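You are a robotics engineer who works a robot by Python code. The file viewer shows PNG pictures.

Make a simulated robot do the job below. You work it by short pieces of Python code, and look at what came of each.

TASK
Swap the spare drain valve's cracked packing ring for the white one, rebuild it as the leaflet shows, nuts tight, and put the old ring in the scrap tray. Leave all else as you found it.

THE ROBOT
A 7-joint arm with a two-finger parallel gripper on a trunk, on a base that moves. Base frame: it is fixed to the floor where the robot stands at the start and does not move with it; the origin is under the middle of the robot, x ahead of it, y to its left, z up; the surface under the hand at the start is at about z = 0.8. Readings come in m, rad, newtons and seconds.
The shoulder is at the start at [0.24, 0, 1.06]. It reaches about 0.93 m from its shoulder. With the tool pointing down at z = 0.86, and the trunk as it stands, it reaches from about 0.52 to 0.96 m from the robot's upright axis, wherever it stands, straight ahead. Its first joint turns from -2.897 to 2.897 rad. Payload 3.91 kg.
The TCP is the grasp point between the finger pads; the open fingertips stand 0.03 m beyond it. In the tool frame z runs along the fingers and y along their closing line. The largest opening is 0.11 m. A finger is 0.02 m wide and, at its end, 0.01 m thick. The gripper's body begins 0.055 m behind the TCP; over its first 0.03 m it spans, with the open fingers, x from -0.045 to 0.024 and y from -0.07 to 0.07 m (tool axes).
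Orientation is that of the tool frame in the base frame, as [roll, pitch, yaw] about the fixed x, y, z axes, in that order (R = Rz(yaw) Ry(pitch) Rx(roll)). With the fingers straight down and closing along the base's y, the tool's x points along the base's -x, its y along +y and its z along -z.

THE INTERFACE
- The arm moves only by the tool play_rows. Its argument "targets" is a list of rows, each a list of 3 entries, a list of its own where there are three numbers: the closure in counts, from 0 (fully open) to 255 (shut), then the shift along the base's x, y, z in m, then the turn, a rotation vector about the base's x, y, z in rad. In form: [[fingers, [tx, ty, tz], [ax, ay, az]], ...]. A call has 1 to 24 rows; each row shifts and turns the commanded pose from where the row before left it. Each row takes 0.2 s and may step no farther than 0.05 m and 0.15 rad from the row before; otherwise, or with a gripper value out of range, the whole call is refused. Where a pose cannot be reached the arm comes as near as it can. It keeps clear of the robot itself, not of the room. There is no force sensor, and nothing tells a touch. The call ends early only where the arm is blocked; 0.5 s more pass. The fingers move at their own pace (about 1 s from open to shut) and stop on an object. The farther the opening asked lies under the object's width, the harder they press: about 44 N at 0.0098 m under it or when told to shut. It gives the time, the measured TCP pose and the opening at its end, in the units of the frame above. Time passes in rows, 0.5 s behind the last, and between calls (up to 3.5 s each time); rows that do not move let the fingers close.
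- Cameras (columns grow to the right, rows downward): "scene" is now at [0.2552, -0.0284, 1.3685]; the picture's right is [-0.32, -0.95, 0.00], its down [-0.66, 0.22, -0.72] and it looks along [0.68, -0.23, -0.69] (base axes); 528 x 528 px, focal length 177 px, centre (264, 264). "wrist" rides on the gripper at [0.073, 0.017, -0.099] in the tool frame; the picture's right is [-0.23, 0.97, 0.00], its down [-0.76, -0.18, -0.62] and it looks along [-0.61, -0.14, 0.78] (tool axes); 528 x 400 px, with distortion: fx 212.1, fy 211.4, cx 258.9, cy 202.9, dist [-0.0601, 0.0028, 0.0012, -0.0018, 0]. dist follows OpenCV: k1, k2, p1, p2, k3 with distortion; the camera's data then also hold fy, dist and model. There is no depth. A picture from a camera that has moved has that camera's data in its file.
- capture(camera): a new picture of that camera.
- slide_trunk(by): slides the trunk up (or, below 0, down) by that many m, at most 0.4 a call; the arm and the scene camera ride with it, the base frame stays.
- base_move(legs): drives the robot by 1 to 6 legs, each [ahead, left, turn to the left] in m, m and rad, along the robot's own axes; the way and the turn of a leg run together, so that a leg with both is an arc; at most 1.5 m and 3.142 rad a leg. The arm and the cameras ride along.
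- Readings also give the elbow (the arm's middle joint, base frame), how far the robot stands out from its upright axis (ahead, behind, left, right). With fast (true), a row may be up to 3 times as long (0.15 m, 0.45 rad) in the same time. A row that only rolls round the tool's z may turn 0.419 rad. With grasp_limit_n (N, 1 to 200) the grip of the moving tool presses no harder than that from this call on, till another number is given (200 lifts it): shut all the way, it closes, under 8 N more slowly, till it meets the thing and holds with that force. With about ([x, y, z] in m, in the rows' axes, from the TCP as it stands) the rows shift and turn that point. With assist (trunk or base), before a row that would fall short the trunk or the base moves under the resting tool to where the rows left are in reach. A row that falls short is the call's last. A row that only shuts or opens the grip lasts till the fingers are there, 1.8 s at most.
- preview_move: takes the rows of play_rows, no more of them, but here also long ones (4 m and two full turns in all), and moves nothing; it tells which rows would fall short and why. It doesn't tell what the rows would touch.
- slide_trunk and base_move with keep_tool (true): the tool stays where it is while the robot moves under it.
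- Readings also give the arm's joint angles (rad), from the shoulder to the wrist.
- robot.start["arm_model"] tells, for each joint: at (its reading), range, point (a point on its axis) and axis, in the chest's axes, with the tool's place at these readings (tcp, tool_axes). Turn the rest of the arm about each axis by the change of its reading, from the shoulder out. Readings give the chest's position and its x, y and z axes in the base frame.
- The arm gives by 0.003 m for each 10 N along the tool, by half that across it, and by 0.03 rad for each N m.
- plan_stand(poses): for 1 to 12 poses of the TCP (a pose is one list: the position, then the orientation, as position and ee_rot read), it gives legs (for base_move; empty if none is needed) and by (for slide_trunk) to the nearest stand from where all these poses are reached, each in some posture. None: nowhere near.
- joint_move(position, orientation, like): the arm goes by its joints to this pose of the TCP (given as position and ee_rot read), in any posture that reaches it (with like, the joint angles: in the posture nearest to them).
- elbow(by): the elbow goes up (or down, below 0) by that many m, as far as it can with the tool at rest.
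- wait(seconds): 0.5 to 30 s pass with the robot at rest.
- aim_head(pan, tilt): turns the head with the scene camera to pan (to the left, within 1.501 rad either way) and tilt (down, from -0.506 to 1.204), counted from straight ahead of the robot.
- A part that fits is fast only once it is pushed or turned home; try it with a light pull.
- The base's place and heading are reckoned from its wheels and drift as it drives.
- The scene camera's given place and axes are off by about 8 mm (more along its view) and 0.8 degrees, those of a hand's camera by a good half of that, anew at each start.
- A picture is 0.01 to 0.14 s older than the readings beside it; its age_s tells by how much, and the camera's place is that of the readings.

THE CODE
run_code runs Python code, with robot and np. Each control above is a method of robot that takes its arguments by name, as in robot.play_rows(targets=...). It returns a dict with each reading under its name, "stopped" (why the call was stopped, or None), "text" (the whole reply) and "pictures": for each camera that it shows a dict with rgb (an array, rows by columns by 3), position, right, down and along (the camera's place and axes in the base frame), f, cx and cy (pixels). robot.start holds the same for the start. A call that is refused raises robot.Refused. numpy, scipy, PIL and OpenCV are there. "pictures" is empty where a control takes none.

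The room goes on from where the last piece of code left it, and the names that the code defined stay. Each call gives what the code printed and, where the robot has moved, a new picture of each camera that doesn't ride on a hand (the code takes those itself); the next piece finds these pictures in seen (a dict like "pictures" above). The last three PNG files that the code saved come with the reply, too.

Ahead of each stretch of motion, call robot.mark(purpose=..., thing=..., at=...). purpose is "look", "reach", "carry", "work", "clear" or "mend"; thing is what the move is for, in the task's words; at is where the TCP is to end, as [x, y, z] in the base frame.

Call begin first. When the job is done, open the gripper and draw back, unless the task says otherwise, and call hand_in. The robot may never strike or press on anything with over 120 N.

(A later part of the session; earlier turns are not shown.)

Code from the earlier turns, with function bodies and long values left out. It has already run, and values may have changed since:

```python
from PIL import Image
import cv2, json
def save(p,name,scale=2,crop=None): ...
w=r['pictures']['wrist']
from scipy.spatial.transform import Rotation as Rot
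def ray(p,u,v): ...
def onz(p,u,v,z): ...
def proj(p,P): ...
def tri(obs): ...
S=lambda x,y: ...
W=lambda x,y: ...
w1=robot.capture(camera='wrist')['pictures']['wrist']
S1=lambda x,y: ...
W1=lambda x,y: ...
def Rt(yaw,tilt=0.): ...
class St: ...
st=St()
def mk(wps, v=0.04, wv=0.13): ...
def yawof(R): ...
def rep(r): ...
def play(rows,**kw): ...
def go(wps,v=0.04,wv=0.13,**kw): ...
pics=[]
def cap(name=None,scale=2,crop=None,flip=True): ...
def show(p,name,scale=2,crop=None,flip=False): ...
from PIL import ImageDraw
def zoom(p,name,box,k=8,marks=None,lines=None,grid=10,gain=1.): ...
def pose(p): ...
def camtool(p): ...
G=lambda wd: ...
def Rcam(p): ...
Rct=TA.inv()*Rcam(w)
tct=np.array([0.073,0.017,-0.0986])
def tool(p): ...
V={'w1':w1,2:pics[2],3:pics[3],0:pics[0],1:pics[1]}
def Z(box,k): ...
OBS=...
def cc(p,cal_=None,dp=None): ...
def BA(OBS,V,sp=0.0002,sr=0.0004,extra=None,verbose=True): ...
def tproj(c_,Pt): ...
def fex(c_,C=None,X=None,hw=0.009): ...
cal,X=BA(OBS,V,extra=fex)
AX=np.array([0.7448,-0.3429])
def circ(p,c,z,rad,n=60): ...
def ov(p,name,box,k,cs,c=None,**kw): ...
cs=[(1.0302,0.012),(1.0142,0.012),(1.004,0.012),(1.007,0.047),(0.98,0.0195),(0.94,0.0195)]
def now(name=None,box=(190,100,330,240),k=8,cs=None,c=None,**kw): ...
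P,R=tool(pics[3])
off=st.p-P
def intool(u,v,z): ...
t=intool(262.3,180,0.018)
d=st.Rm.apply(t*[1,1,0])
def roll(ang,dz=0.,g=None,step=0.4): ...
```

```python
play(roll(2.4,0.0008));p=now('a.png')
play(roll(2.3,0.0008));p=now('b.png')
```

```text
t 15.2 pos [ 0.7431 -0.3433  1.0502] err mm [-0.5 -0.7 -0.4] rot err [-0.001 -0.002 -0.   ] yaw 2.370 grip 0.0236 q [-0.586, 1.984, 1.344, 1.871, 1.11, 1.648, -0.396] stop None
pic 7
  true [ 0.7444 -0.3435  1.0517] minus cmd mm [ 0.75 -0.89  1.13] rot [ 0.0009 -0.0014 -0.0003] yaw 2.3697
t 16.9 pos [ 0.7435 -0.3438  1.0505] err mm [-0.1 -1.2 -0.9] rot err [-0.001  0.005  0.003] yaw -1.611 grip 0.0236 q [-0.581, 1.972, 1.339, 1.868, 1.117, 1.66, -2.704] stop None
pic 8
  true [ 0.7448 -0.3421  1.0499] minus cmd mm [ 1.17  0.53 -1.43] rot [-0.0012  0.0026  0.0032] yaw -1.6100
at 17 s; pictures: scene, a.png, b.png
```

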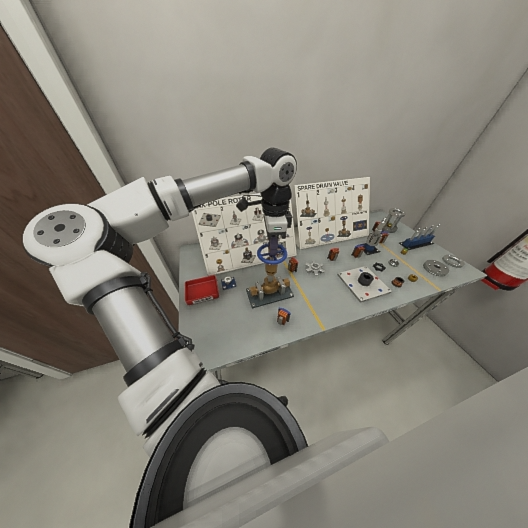

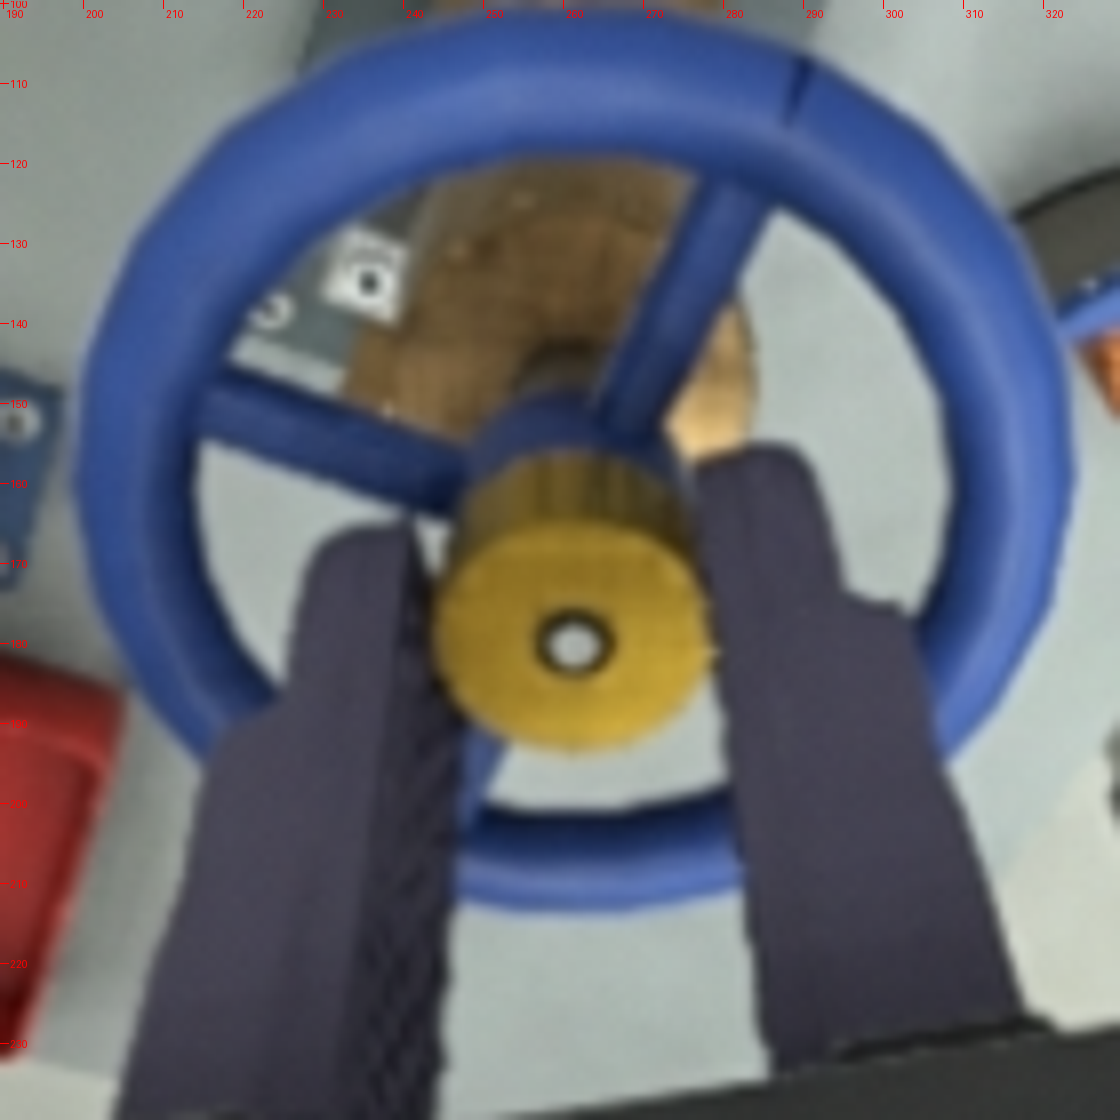

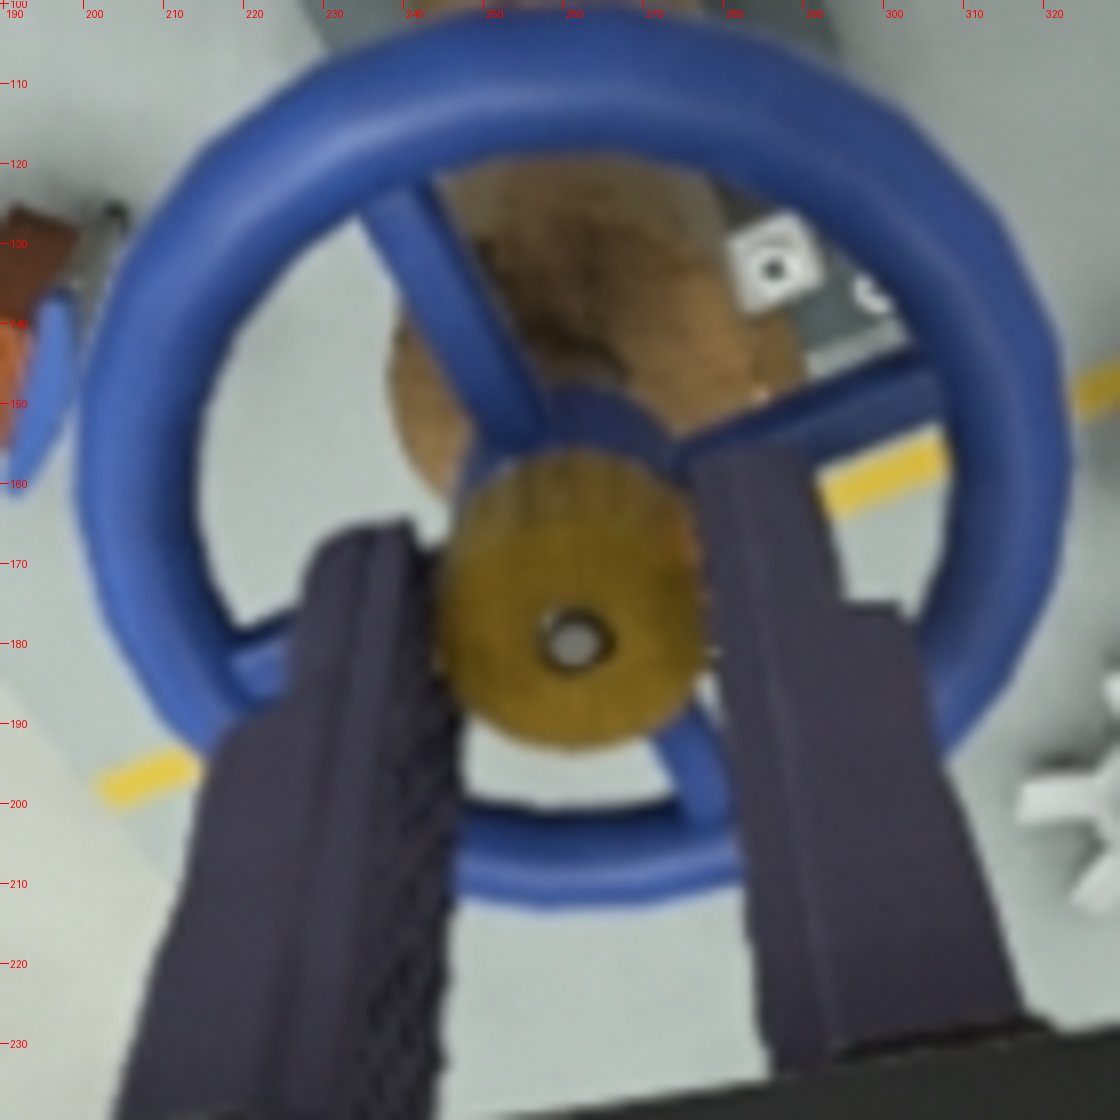

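```python
turned=5.6
def hold(g,n=1): return [[int(g),[0.,0.,0.],[0.,0.,0.]] for _ in range(n)]
def shift(d,g=None,n=1): return [[int(st.g if g is None else g),[float(a)/n for a in d],[0.,0.,0.]] for _ in range(n)]
go_=G(0.036)
play(hold(go_)+roll(-5.6,-0.0018,g=go_,step=0.41)+hold(255))
z0=st.r['position'][2]
play(roll(5.7,0.0025,g=255,step=0.41));turned+=5.7
p=now('a.png');print(z0,st.r['position'][2])
```

```text
t 21.2 pos [ 0.7441 -0.3423  1.0484] err mm [ 0.5  0.3 -1.2] rot err [-0.001  0.004 -0.004] yaw -0.934 grip 0.0237 q [-0.538, 1.82, 1.244, 1.871, 1.223, 1.798, 2.841] stop None
t 24.5 pos [ 0.7429 -0.3426  1.0492] err mm [-0.7  0.  -2.9] rot err [0.002 0.003 0.004] yaw -1.510 grip 0.0237 q [-0.588, 2.009, 1.36, 1.866, 1.091, 1.634, -2.789] stop None
pic 9
  true [ 0.744  -0.3428  1.0502] minus cmd mm [ 0.41 -0.2  -1.83] rot [0.0026 0.0028 0.0025] yaw -1.5106
1.0484 1.0492
at 24 s; pictures: scene, a.png
```

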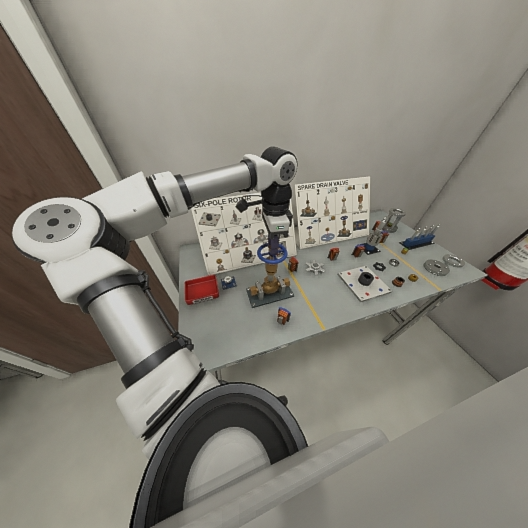

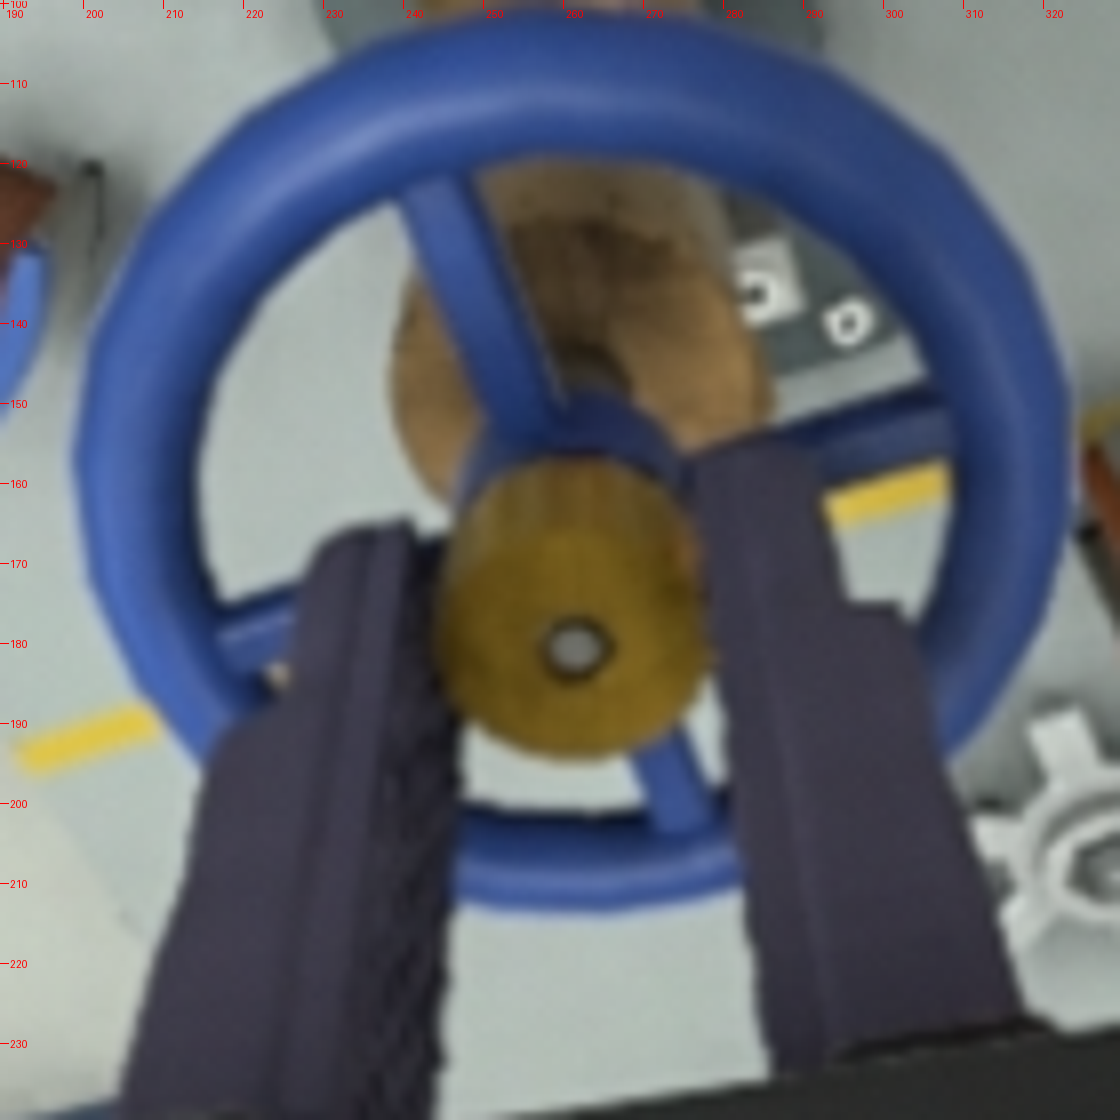

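```python
def unstroke(gopen,back,fwd,dzb,dzf):
    play(hold(gopen)+roll(-back,dzb,g=gopen,step=0.41)+hold(255))
    z0=st.r['position'][2]
    play(roll(fwd,dzf,g=255,step=0.41))
    print('z',z0,st.r['position'][2])
unstroke(go_,5.7,5.7,-0.0008,0.002);turned+=5.7
p=now('a.png')
```

```text
t 28.8 pos [ 0.7436 -0.3423  1.0505] err mm [-0.   0.3 -0.8] rot err [ 0.008 -0.    -0.004] yaw -0.934 grip 0.0239 q [-0.518, 1.787, 1.21, 1.866, 1.25, 1.848, 2.824] stop None
t 32.1 pos [ 0.7429 -0.3443  1.0515] err mm [-0.7 -1.7 -1.8] rot err [ 0.    -0.002  0.003] yaw -1.511 grip 0.0236 q [-0.595, 2.026, 1.37, 1.869, 1.079, 1.613, -2.78] stop None
z 1.0505 1.0515
pic 10
  true [ 0.7437 -0.3428  1.0516] minus cmd mm [ 0.11 -0.13 -1.67] rot [-0.0017 -0.0018  0.0031] yaw -1.5101
at 32 s; pictures: scene, a.png
```

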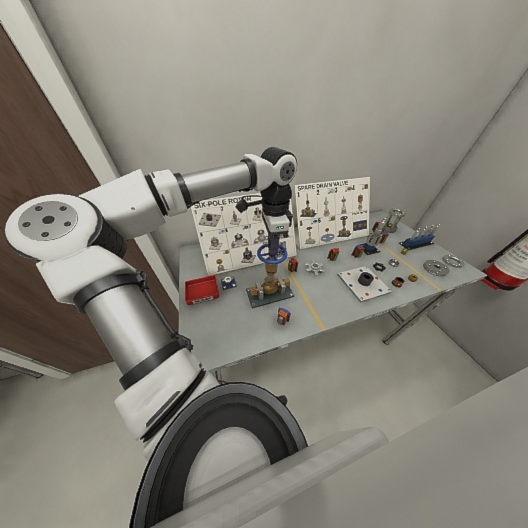

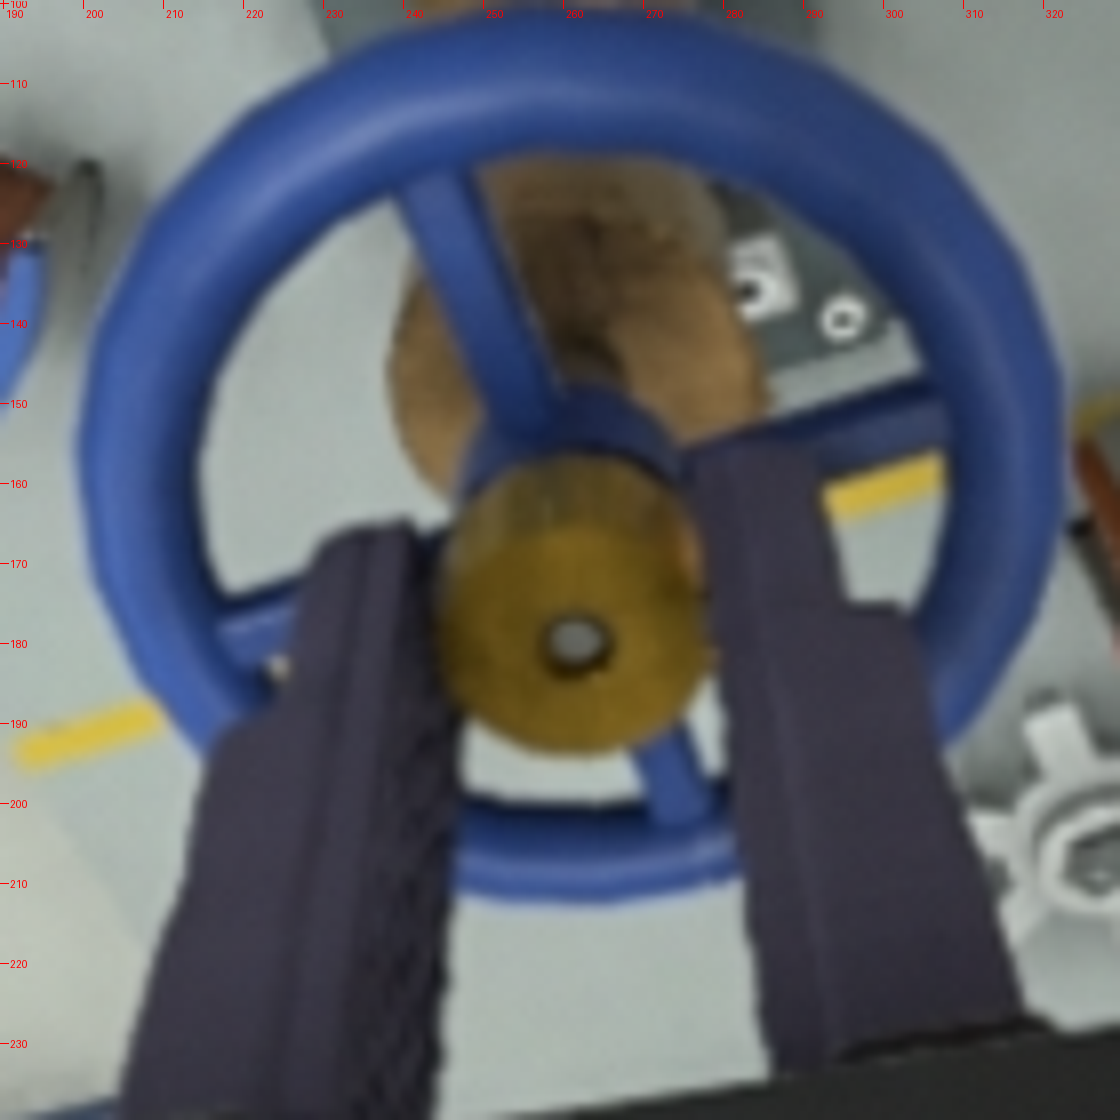

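```python
play(shift([0,0,0.002]))
p=now('a.png')
```

```text
t 32.4 pos [ 0.7429 -0.3443  1.0515] err mm [-0.7 -1.7 -3.8] rot err [ 0.002 -0.001  0.001] yaw -1.513 grip 0.0236 q [-0.595, 2.028, 1.37, 1.869, 1.079, 1.613, -2.78] stop None
pic 11
  true [ 0.7438 -0.3429  1.0516] minus cmd mm [ 0.12 -0.24 -3.63] rot [-0.0008 -0.0014  0.0025] yaw -1.5107
at 32 s; pictures: scene, a.png
```

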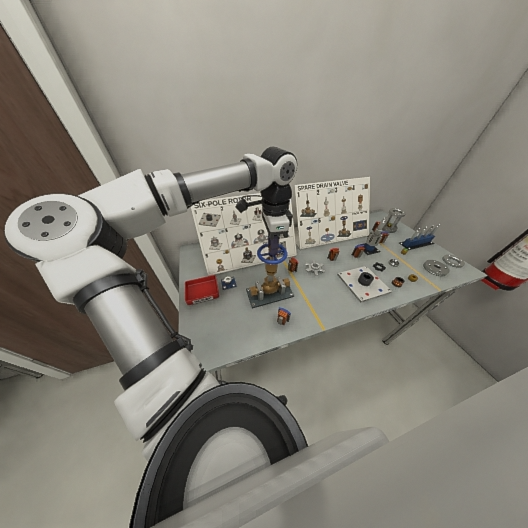

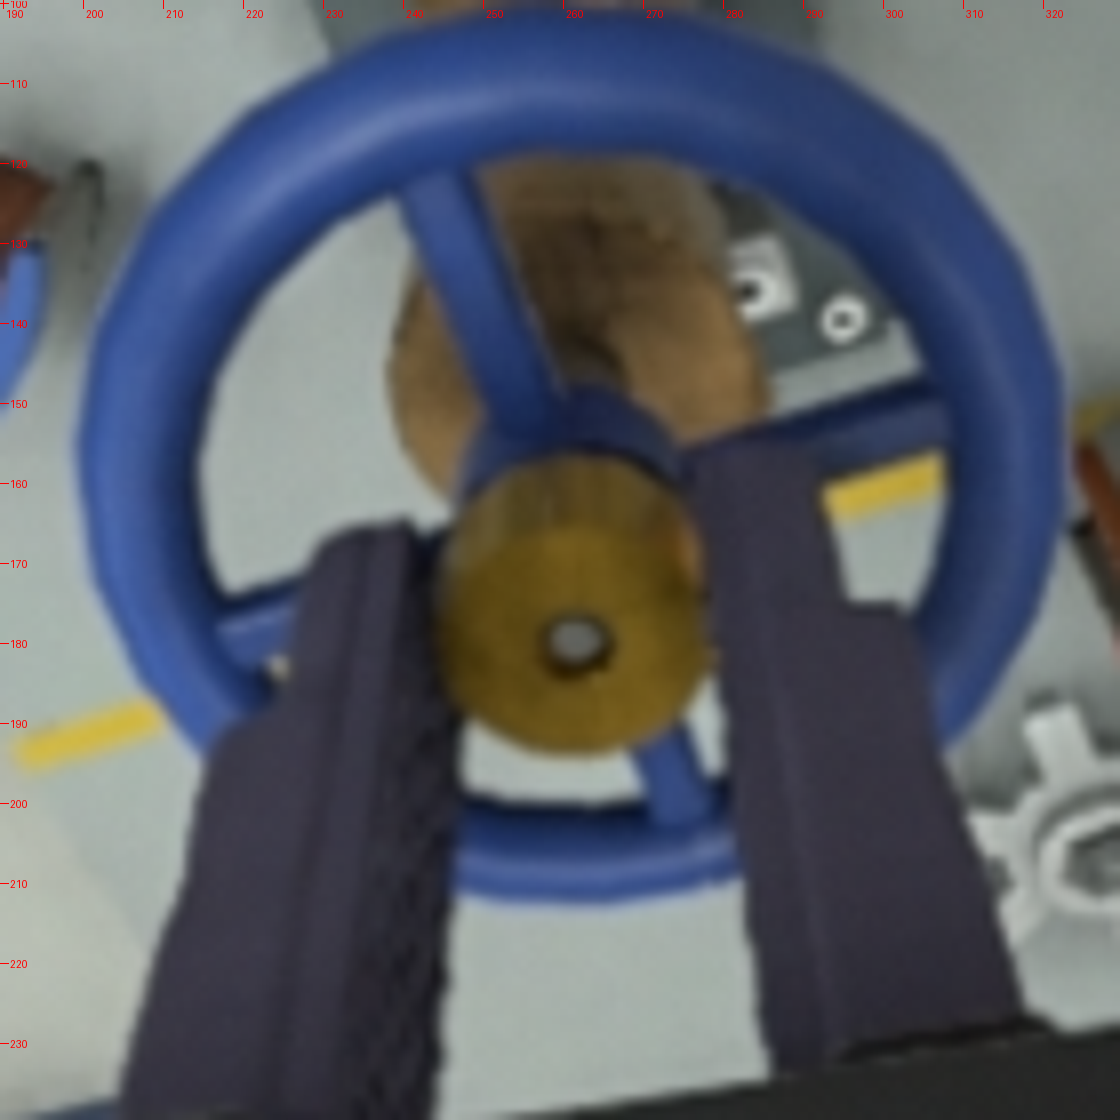

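```python
play(shift([0,0,-0.003],g=go_)+roll(-5.7,0,g=go_,step=0.41)+hold(255))
z0=st.r['position'][2]
for a,dz in((1.9,0.003),(1.9,0.0003),(1.9,0.0003)):
    play(roll(a,dz,g=255,step=0.41));turned+=a
    lag=st.p[2]-st.r['position'][2];print(turned,lag)
    if lag<0.0013: break
p=now('a.png')
```

```text
t 36.5 pos [ 0.743  -0.3418  1.0505] err mm [-0.6  0.8 -1.8] rot err [ 0.003 -0.    -0.005] yaw -0.935 grip 0.024 q [-0.525, 1.794, 1.216, 1.868, 1.241, 1.834, 2.831] stop None
t 38.0 pos [ 0.7438 -0.3431  1.0521] err mm [ 0.2 -0.5 -3.2] rot err [-0.004  0.003  0.001] yaw 0.971 grip 0.024 q [-0.576, 1.946, 1.312, 1.866, 1.131, 1.689, 0.986] stop None
18.9 0.003172447045641791
t 39.4 pos [ 0.7427 -0.3435  1.0513] err mm [-0.9 -0.9 -4.3] rot err [-0.004 -0.004 -0.   ] yaw 2.870 grip 0.024 q [-0.583, 1.967, 1.328, 1.871, 1.122, 1.663, -0.904] stop None
20.799999999999997 0.00427244704564167
t 40.8 pos [ 0.7429 -0.3415  1.0529] err mm [-0.7  1.1 -3. ] rot err [0.001 0.001 0.001] yaw -1.513 grip 0.024 q [-0.59, 2.005, 1.356, 1.868, 1.093, 1.635, -2.787] stop None
22.699999999999996 0.0029724470456413687
pic 12
  true [ 0.7445 -0.3418  1.0522] minus cmd mm [ 0.89  0.82 -3.71] rot [0.0008 0.0014 0.0017] yaw -1.5115
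at 41 s; pictures: scene, a.png
```

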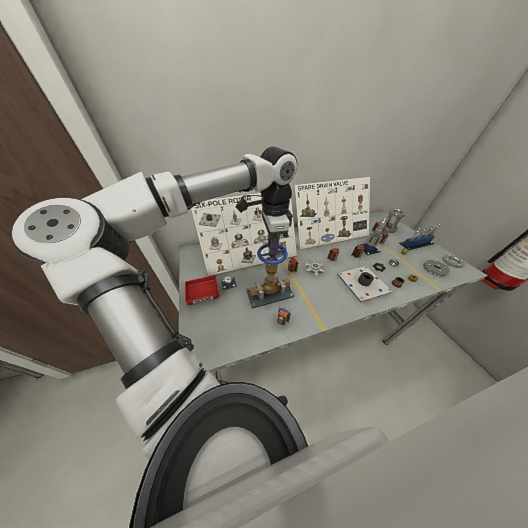

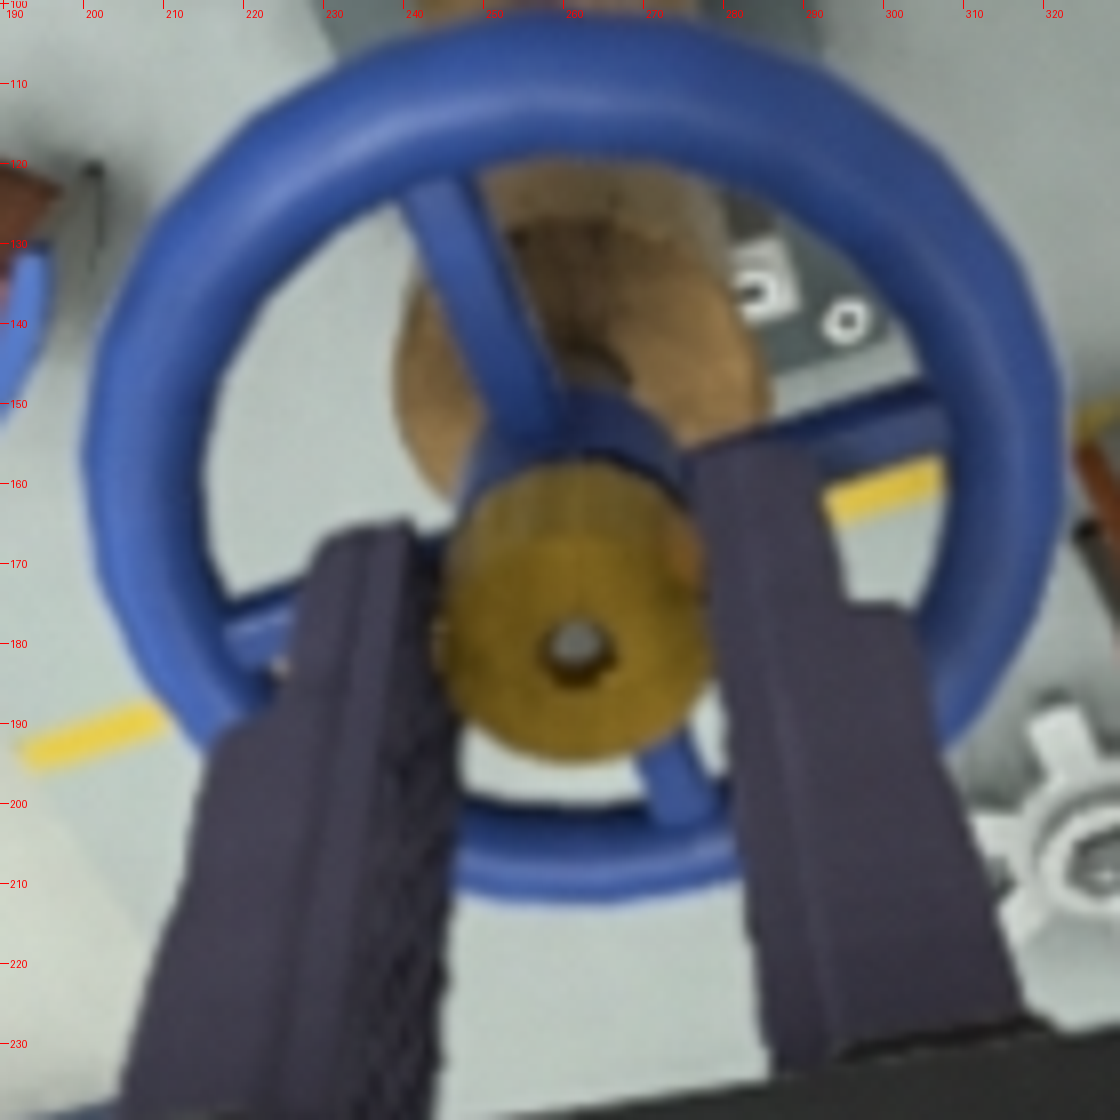

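```python
def unloop(n,gopen,stroke=5.7,bias=0.003,rise=0.0009,thr=0.002):
    global turned
    for i in range(n):
        play(shift([0,0,-bias+0.0005],g=gopen)+roll(-stroke,0,g=gopen,step=0.41)+hold(255))
        z0=st.r['position'][2]
        play(roll(stroke/3,bias-0.0005,g=255,step=0.41)+roll(2*stroke/3,rise,g=255,step=0.41));turned+=stroke
        lag=st.p[2]-st.r['position'][2];print('turned',turned,'rise',st.r['position'][2]-z0,'lag',lag)
        if lag<thr or st.r['stopped']: return True
    return False
free=unloop(2,go_)
p=now('a.png')
```

```text
t 44.9 pos [ 0.7429 -0.3424  1.0529] err mm [-0.7  0.2 -0.5] rot err [ 0.006 -0.001 -0.004] yaw -0.934 grip 0.024 q [-0.522, 1.792, 1.213, 1.868, 1.246, 1.84, 2.827] stop None
t 48.4 pos [ 0.7425 -0.3429  1.0557] err mm [-1.1 -0.3 -1.1] rot err [ 0.003 -0.003  0.001] yaw -1.513 grip 0.0238 q [-0.597, 2.039, 1.368, 1.866, 1.072, 1.613, -2.775] stop None
turned 28.399999999999995 rise 0.0028000000000001357 lag 0.0010724470456402457
pic 13
  true [ 0.7421 -0.3425  1.0562] minus cmd mm [-1.53  0.1  -0.62] rot [ 0.0024 -0.0058  0.    ] yaw -1.5132
at 48 s; pictures: scene, a.png
```

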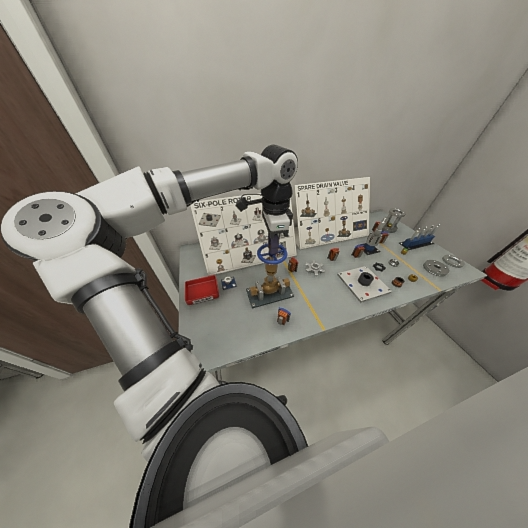

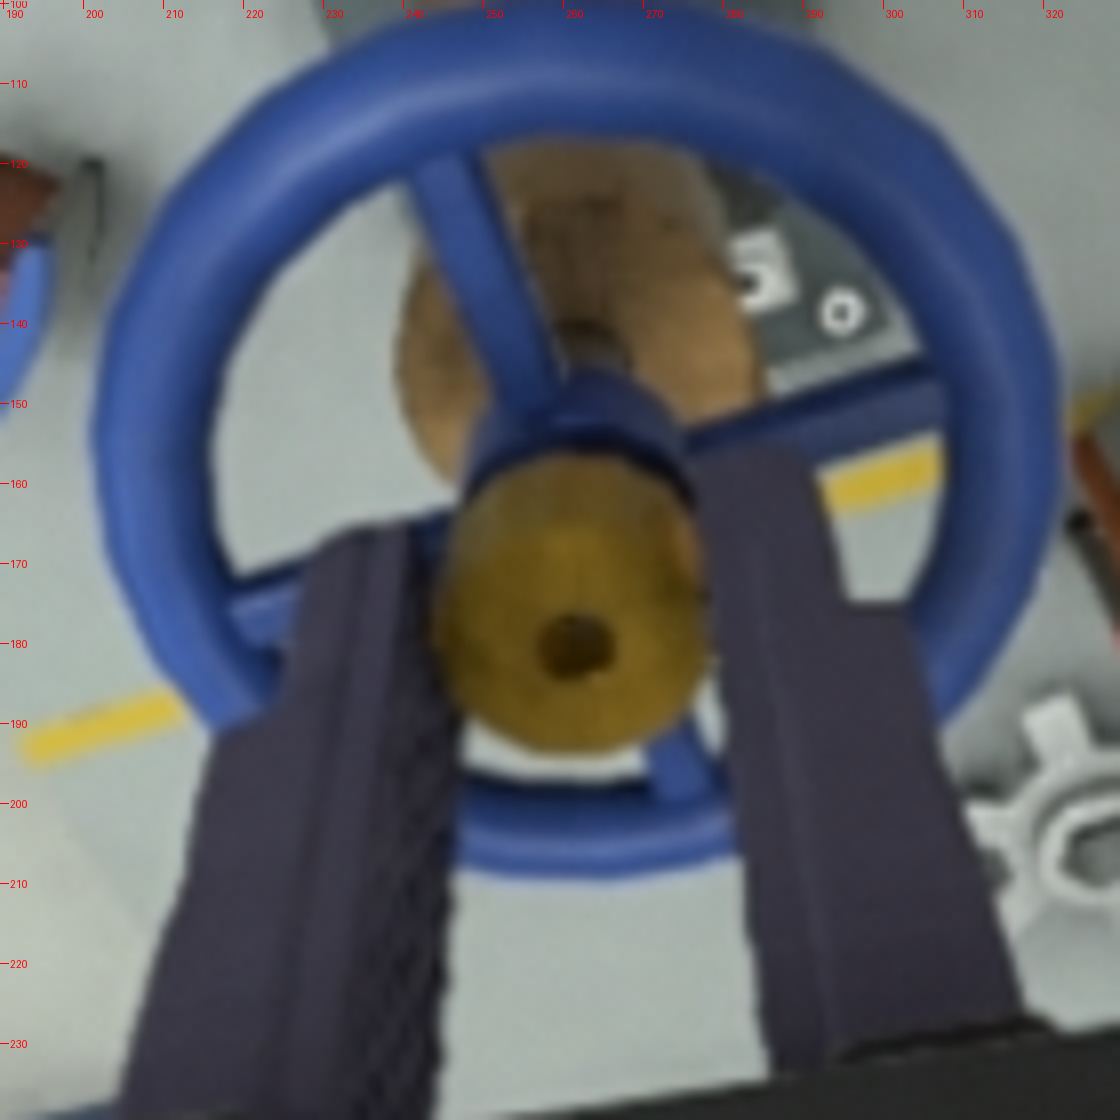

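```python
def ortho(p,z,x0,x1,y0,y1,res=0.0005,raw=False):
    q=p if raw else cc(p)
    xs=np.arange(x1,x0,-res);ys=np.arange(y1,y0,-res)
    XX,YY=np.meshgrid(xs,ys,indexing='ij')
    Pw=np.c_[XX.ravel(),YY.ravel(),np.full(XX.size,z)]
    uv=proj(q,Pw).astype(np.float32)
    uv[(Pw-q['position'])@q['along']<0.02]=-10
    uv=uv.reshape(*XX.shape,2)
    return cv2.remap(p['rgb'],uv[...,0],uv[...,1],cv2.INTER_CUBIC)
def orthosave(p,name,z,x0,x1,y0,y1,res=0.0005,grid=0.05,marks=(),circles=()):
    im=Image.fromarray(ortho(p,z,x0,x1,y0,y1,res));d=ImageDraw.Draw(im)
    for x in np.arange(np.ceil(x0/grid)*grid,x1,grid): v=(x1-x)/res;d.line([0,v,12,v],fill='red');d.text((14,v-5),'%.3f'%x,fill='red')
    for y in np.arange(np.ceil(y0/grid)*grid,y1,grid): u=(y1-y)/res;d.line([u,0,u,12],fill='red');d.text((u+2,12),'%.3f'%y,fill='red')
    for m in marks: u,v=(y1-m[1])/res,(x1-m[0])/res;d.line([u-6,v,u+6,v],fill='lime');d.line([u,v-6,u,v+6],fill='lime')
    for x,y,rad in circles: u,v,k=(y1-y)/res,(x1-x)/res,rad/res;d.ellipse([u-k,v-k,u+k,v+k],outline='cyan')
    im.save(name)
orthosave(pics[7],'a.png',0.802,0.45,1.0,-0.6,0.08,0.0006)
zoom(pics[3],'b.png',(125,130,175,160),14);zoom(w1,'c.png',(285,10,335,40),14)
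```

```text
at 48 s; pictures: a.png, b.png, c.png
```

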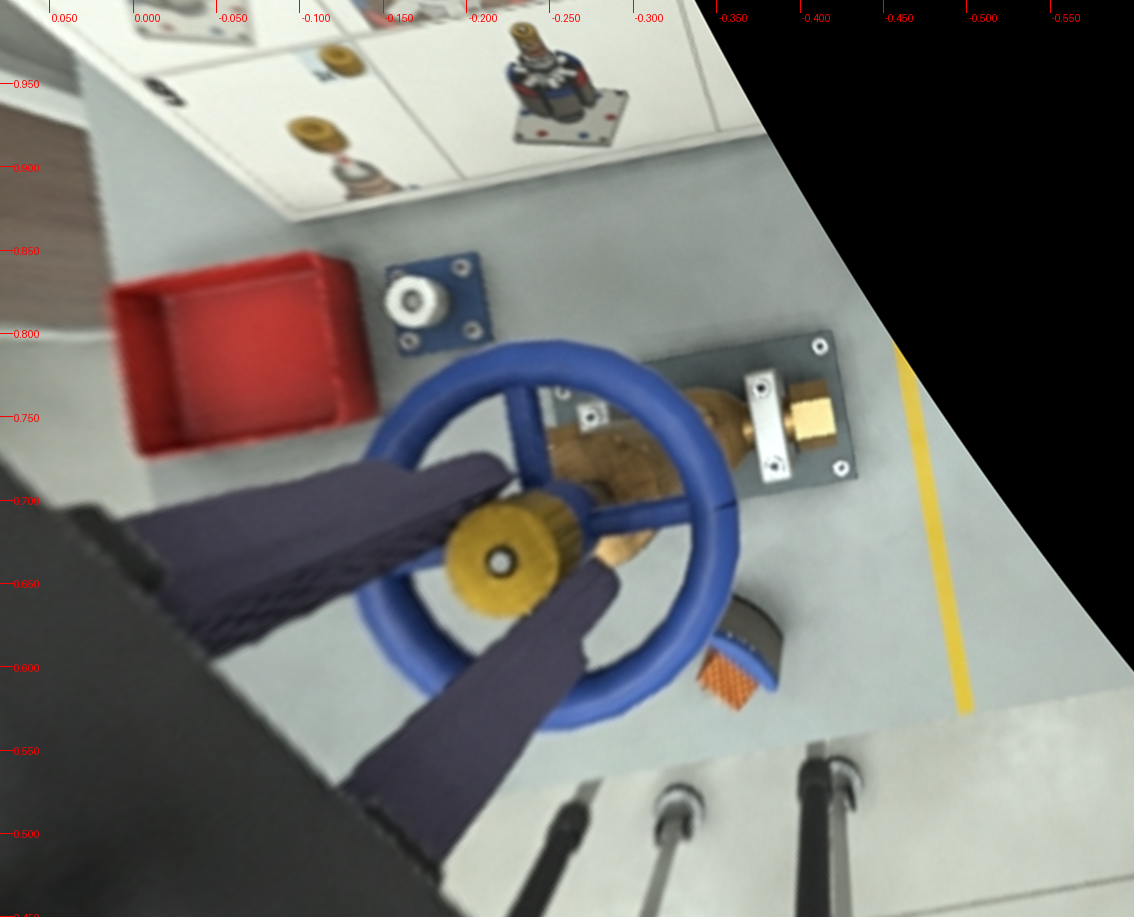

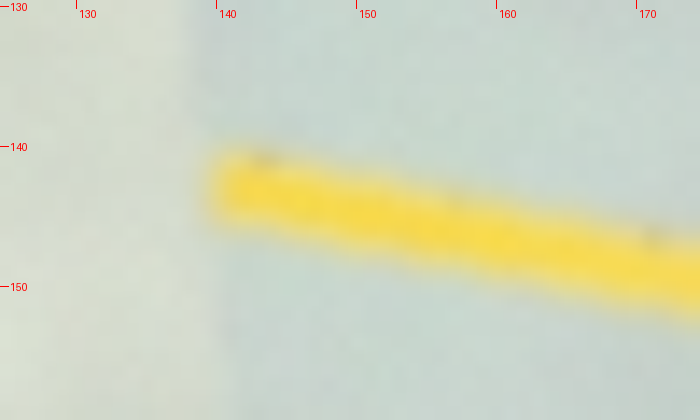

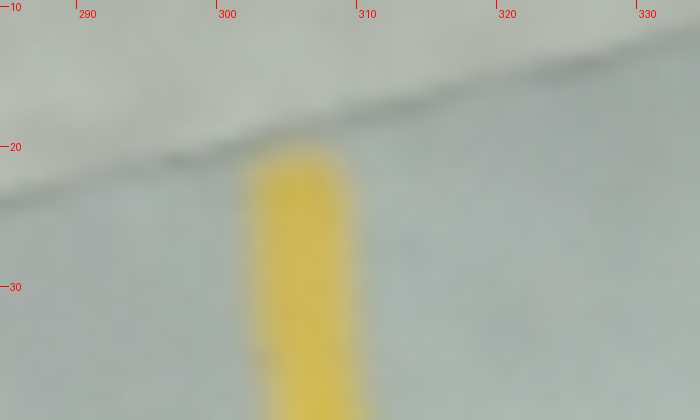

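```python
def screw(p,Pw,rad=0.0035,win=0.004):
    res=0.0002;h=rad*1.6+win
    im=ortho(p,Pw[2],Pw[0]-h,Pw[0]+h,Pw[1]-h,Pw[1]+h,res).astype(np.float32).mean(2)
    n=int(rad*1.6/res);yy,xx=np.mgrid[-n:n+1,-n:n+1]*res;rr=np.hypot(xx,yy)
    T=np.where(rr<0.0017,0.2,np.where(rr<rad+0.0008,1.,0.3)).astype(np.float32);T=cv2.GaussianBlur(T,(0,0),4)
    m=cv2.matchTemplate(im,T,cv2.TM_CCOEFF_NORMED);_,sc,_,(j,i)=cv2.minMaxLoc(m)
    Q=np.array([Pw[0]+h-(i+n)*res,Pw[1]+h-(j+n)*res,Pw[2]])
    return sc,Q,tuple(proj(cc(p),Q)[0])
X['pBR']=X['pBL']+X['pFR']-X['pFL'];X['sBL']=X['sBR']+X['sFL']-X['sFR']
for k in (4,6,7,8,9,12): V[k]=pics[k]
for n in ['pFL','pBL','pFR','pBR','sFR','sBR','sFL']:
    Pw=X[n].copy()
    if n[0]=='s': Pw[2]=0.807
    if n[0]=='p': Pw[2]=0.811
    o={}
    for k in V:
        if k in(0,1): continue
        sc,Q,uv=screw(V[k],Pw)
        if sc>0.7: o[k]=uv
    print(n,list(o))
    OBS.setdefault(n,{}).update(o)
for k,uv in {4:(262.3,180.),6:(261.4,179.7),7:(261.4,179.7),8:(261.4,179.4)}.items(): OBS['nut'][k]=uv
q=cc(pics[7]);OBS['yel']={3:(139.5,142.6),'w1':(305.6,20.0),7:tuple(proj(q,[1.0-712*0.0006,0.08-965*0.0006,0.802])[0])}
OBS['ring'][7]=tuple(proj(q,[1.0-301*0.0006,0.08-413*0.0006,0.802])[0])
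cal,X=BA(OBS,V,sp=0.0006,sr=0.0015,extra=fex)
```

```text
pFL [2, 3, 4, 6, 8, 9, 12]
pBL [2, 3, 4, 6, 8, 9, 12]
pFR [2, 3, 4, 6, 7]
pBR [6, 7, 9, 12]
sFR [3, 4, 7]
sBR [2, 3, 4, 6, 7]
sFL [2, 6, 7]
cal [ 0.0039 -0.0007 -0.0055  0.0009 -0.0041  0.0015] sd [0.0004 0.0003 0.0006 0.0009 0.0015 0.0024] cost 25.12124017864896
pFL [ 0.6958 -0.2747  0.8112] [0.0005 0.0004 0.0014] [0.18, 0.09, 0.27, 0.11, 0.07, 0.09, 0.06, 0.09]
pBL [ 0.7667 -0.2621  0.8106] [0.0005 0.0005 0.0021] [0.09, 0.03, 0.13, 0.07, 0.1, 0.1, 0.04]
pFR [ 0.7222 -0.424   0.8108] [0.0004 0.0004 0.0013] [0.1, 0.18, 0.47, 0.23, 0.1, 0.23]
cFL [ 0.7173 -0.3043  0.8594] [0.0005 0.0004 0.0012] [0.08, 0.13, 0.22]
cBR [ 0.7715 -0.3821  0.8616] [0.0006 0.0005 0.0014] [0.05, 0.06]
cFR [ 0.7324 -0.3891  0.8591] [0.0008 0.0005 0.0015] [0.37, 0.45]
sFR [ 0.8022 -0.2049  0.8031] [0.0007 0.0008 0.0022] [0.09, 0.32, 0.19, 0.13]
sBR [ 0.8398 -0.1983  0.8036] [0.0008 0.0009 0.0021] [0.09, 0.18, 0.13, 0.17, 0.04]
sFL [ 0.7953 -0.1676  0.8039] [0.0008 0.0012 0.0021] [0.27, 0.21, 0.26, 0.33]
nut [ 0.7443 -0.3429  1.0298] [0.0003 0.0003 0.0006] [0.05, 0.04, 0.19, 0.1, 0.07, 0.15, 0.09]
ring [ 0.8176 -0.1825  0.823 ] [0.0008 0.001  0.0021] [0.12, 0.25, 0.04]
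gear [ 0.8513 -0.5666  0.8169] [0.001  0.0009 0.0017] [0.19, 0.14, 0.17]
r1 [ 0.6825 -0.7165  0.81  ] [0.0009 0.0014 0.0018] [0.11, 0.04, 0.09]
b1 [ 0.6941 -0.7808  0.8096] [0.0011 0.0019 0.0022] [0.01, 0.01]
b2 [ 0.732  -0.6749  0.8104] [0.001  0.0012 0.0019] [0.01, 0.01]
r2 [ 0.7929 -0.6974  0.8108] [0.0012 0.0013 0.0021] [0.06, 0.06]
b3 [ 0.8045 -0.7616  0.8096] [0.0014 0.0017 0.0022] [0.13, 0.13]
lc [ 0.9509 -0.4224  0.8431] [0.0008 0.0007 0.0013] [0.02, 0.34, 0.4, 0.67]
lBR [ 0.9451 -0.5086  0.8036] [0.0011 0.0007 0.0016] [0.28, 0.42, 0.29]
vBL [ 0.9894 -0.5393  0.8044] [0.0014 0.0008 0.0016] [0.43, 0.86, 0.14]
pBR [ 0.7931 -0.4115  0.8106] [0.0004 0.0005 0.0017] [0.11, 0.1, 0.07, 0.07]
yel [ 0.5722 -0.4999  0.7986] [0.0007 0.0007 0.0014] [0.09, 0.1, 0.12]
at 48 s; pictures: none, as the robot has not moved
```

```python
AX=np.array([0.7443,-0.3429]);TZ=0.799
st.yaw=-0.93+5.7
def flow(pts,dyaw=0.,g=None,v=0.042,ys=(0.,1.),gs=0.,it=3,v0=0.018,v1=0.012):
    # corner-cut path through pts, eased; yaw change spread over the fraction ys of the rows
    Q=[st.p.copy()]+[np.array(a,float) for a in pts]
    for _ in range(it):
        N=[Q[0]]
        for i in range(len(Q)-1):
            a,b=Q[i],Q[i+1]
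            if i>0:N.append(.75*a+.25*b)
            if i<len(Q)-2:N.append(.25*a+.75*b)
        Q=N+[Q[-1]]
    Q=np.array(Q);s_=np.r_[0,np.cumsum(np.linalg.norm(np.diff(Q,axis=0),axis=1))];L=s_[-1]
    n=2
    while True:
        k=np.arange(n);sp=np.minimum(np.minimum(v0+0.014*k,v1+0.012*(n-1-k)),v)
        i0,i1=int(round(ys[0]*n)),int(round(ys[1]*n))
        if sp.sum()>=L and i1>i0 and abs(dyaw)/(i1-i0)<=0.148:break
        n+=1
    ss=np.r_[0,np.cumsum(sp)]/sp.sum()*L
    PP=np.array([np.interp(ss,s_,Q[:,j]) for j in range(3)]).T
    rows=[]
    for i in range(n):
        gg=st.g if (g is None or i<gs*n) else g
        rows.append([int(gg),[float(a) for a in PP[i+1]-PP[i]],[0.,0.,dyaw/(i1-i0) if i0<=i<i1 else 0.]])
    return rows
def play(rows,**kw):
    for i in range(0,len(rows),24):
        ch=rows[i:i+24]
        r=robot.play_rows(targets=ch,**kw)
        for g,t,a in ch:
            st.p=st.p+np.array(t);st.R=Rot.from_rotvec(a)*st.R;st.g=g;st.yaw+=a[2]
        rep(r)
        if r['stopped']:
            print(r['text']);raise RuntimeError('stopped')
    return r
PN=np.array([0.68,-0.09])
rows=shift([0,0,0.014],n=2)
sp=st.p.copy();st.p=st.p+[0,0,0.014]
rows+=flow([[0.7436,-0.3426,1.095],[0.70,-0.17,1.07],np.r_[PN,0.93],np.r_[PN,0.838]],dyaw=-1.45,ys=(0.05,0.85));st.p=sp
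print(len(rows),robot.preview_move(targets=rows)['text'])
```

```text
15 every row is in reach
at 48 s; pictures: scene
```

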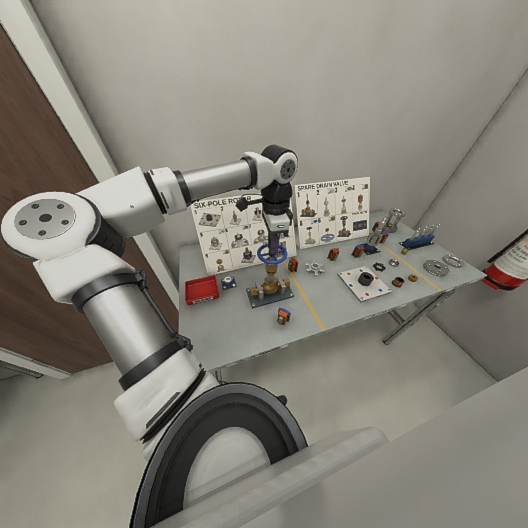

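```python
robot.mark(purpose='carry',thing='wheel nut',at=[0.68,-0.09,0.832])
r=play(rows);print(r['elbow'])
p=cap('a.png',2,flip=False)
play(shift([0,0,-0.0065],n=2))
```

```text
t 51.7 pos [ 0.6793 -0.0904  0.8376] err mm [-0.7 -0.4 -0.4] rot err [-0.    -0.003 -0.001] yaw -2.965 grip 0.0238 q [-1.285, 1.531, 1.6, 2.203, 1.623, 1.567, -0.913] stop None
[0.3883, 0.1248, 1.0439]
pic 14
t 52.4 pos [ 0.68   -0.0896  0.8309] err mm [ 0.   0.4 -0.6] rot err [-0.    -0.003  0.001] yaw -2.963 grip 0.0238 q [-1.283, 1.524, 1.616, 2.199, 1.635, 1.559, -0.913] stop None
at 52 s; pictures: scene, a.png
```

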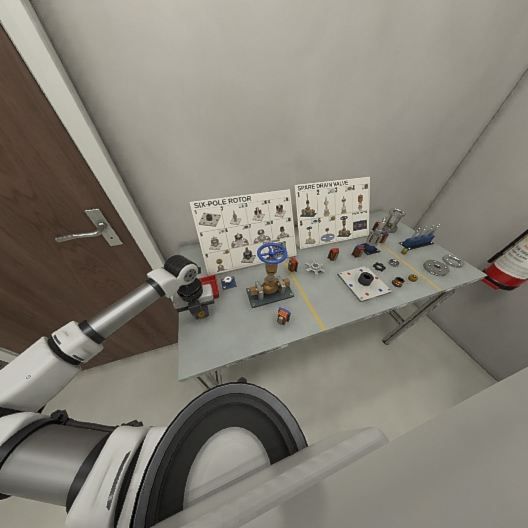

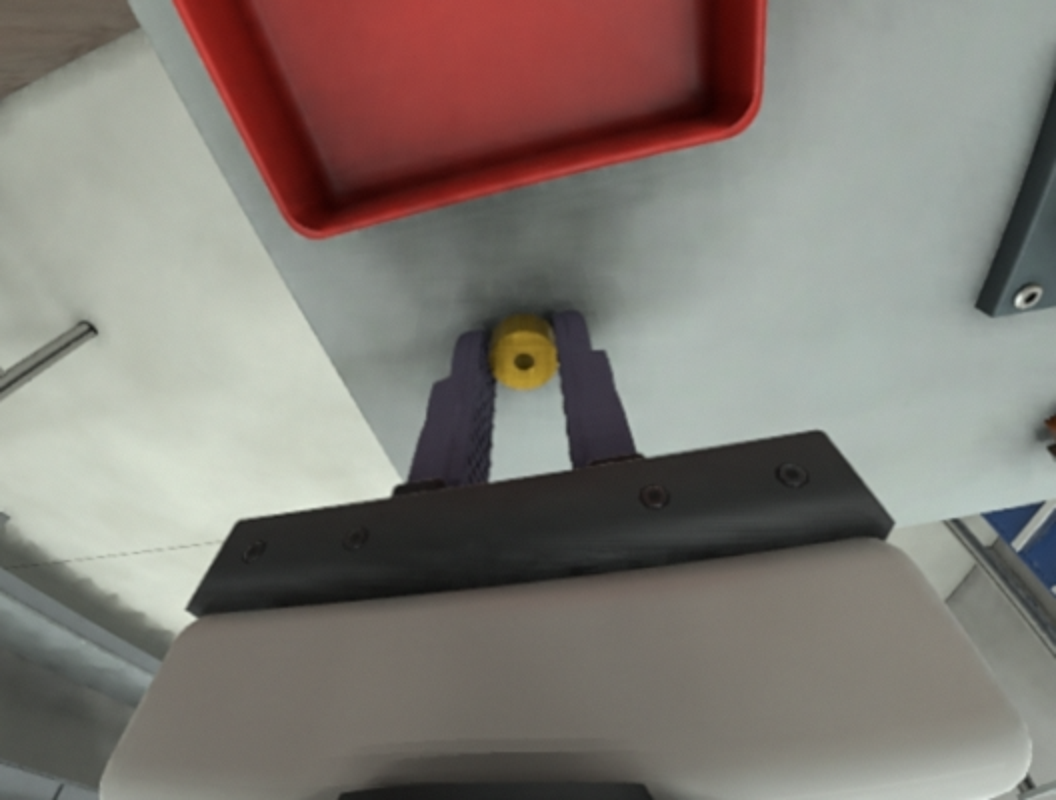

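```python
p=cap();z1=tool(p)[0][2]
play(shift([0,0,-0.002],n=2))
p=now('a.png');print(z1)
```

```text
pic 15
t 53.0 pos [ 0.6801 -0.0896  0.8309] err mm [0.1 0.4 1.4] rot err [-0.    -0.003  0.001] yaw -2.963 grip 0.0238 q [-1.283, 1.524, 1.616, 2.199, 1.637, 1.559, -0.913] stop None
pic 16
  true [ 0.6798 -0.0911  0.8305] minus cmd mm [-0.21 -1.14  1.03] rot [-0.0017 -0.0036  0.0007] yaw -2.9625
0.8305398445626717
at 53 s; pictures: scene, a.png
```

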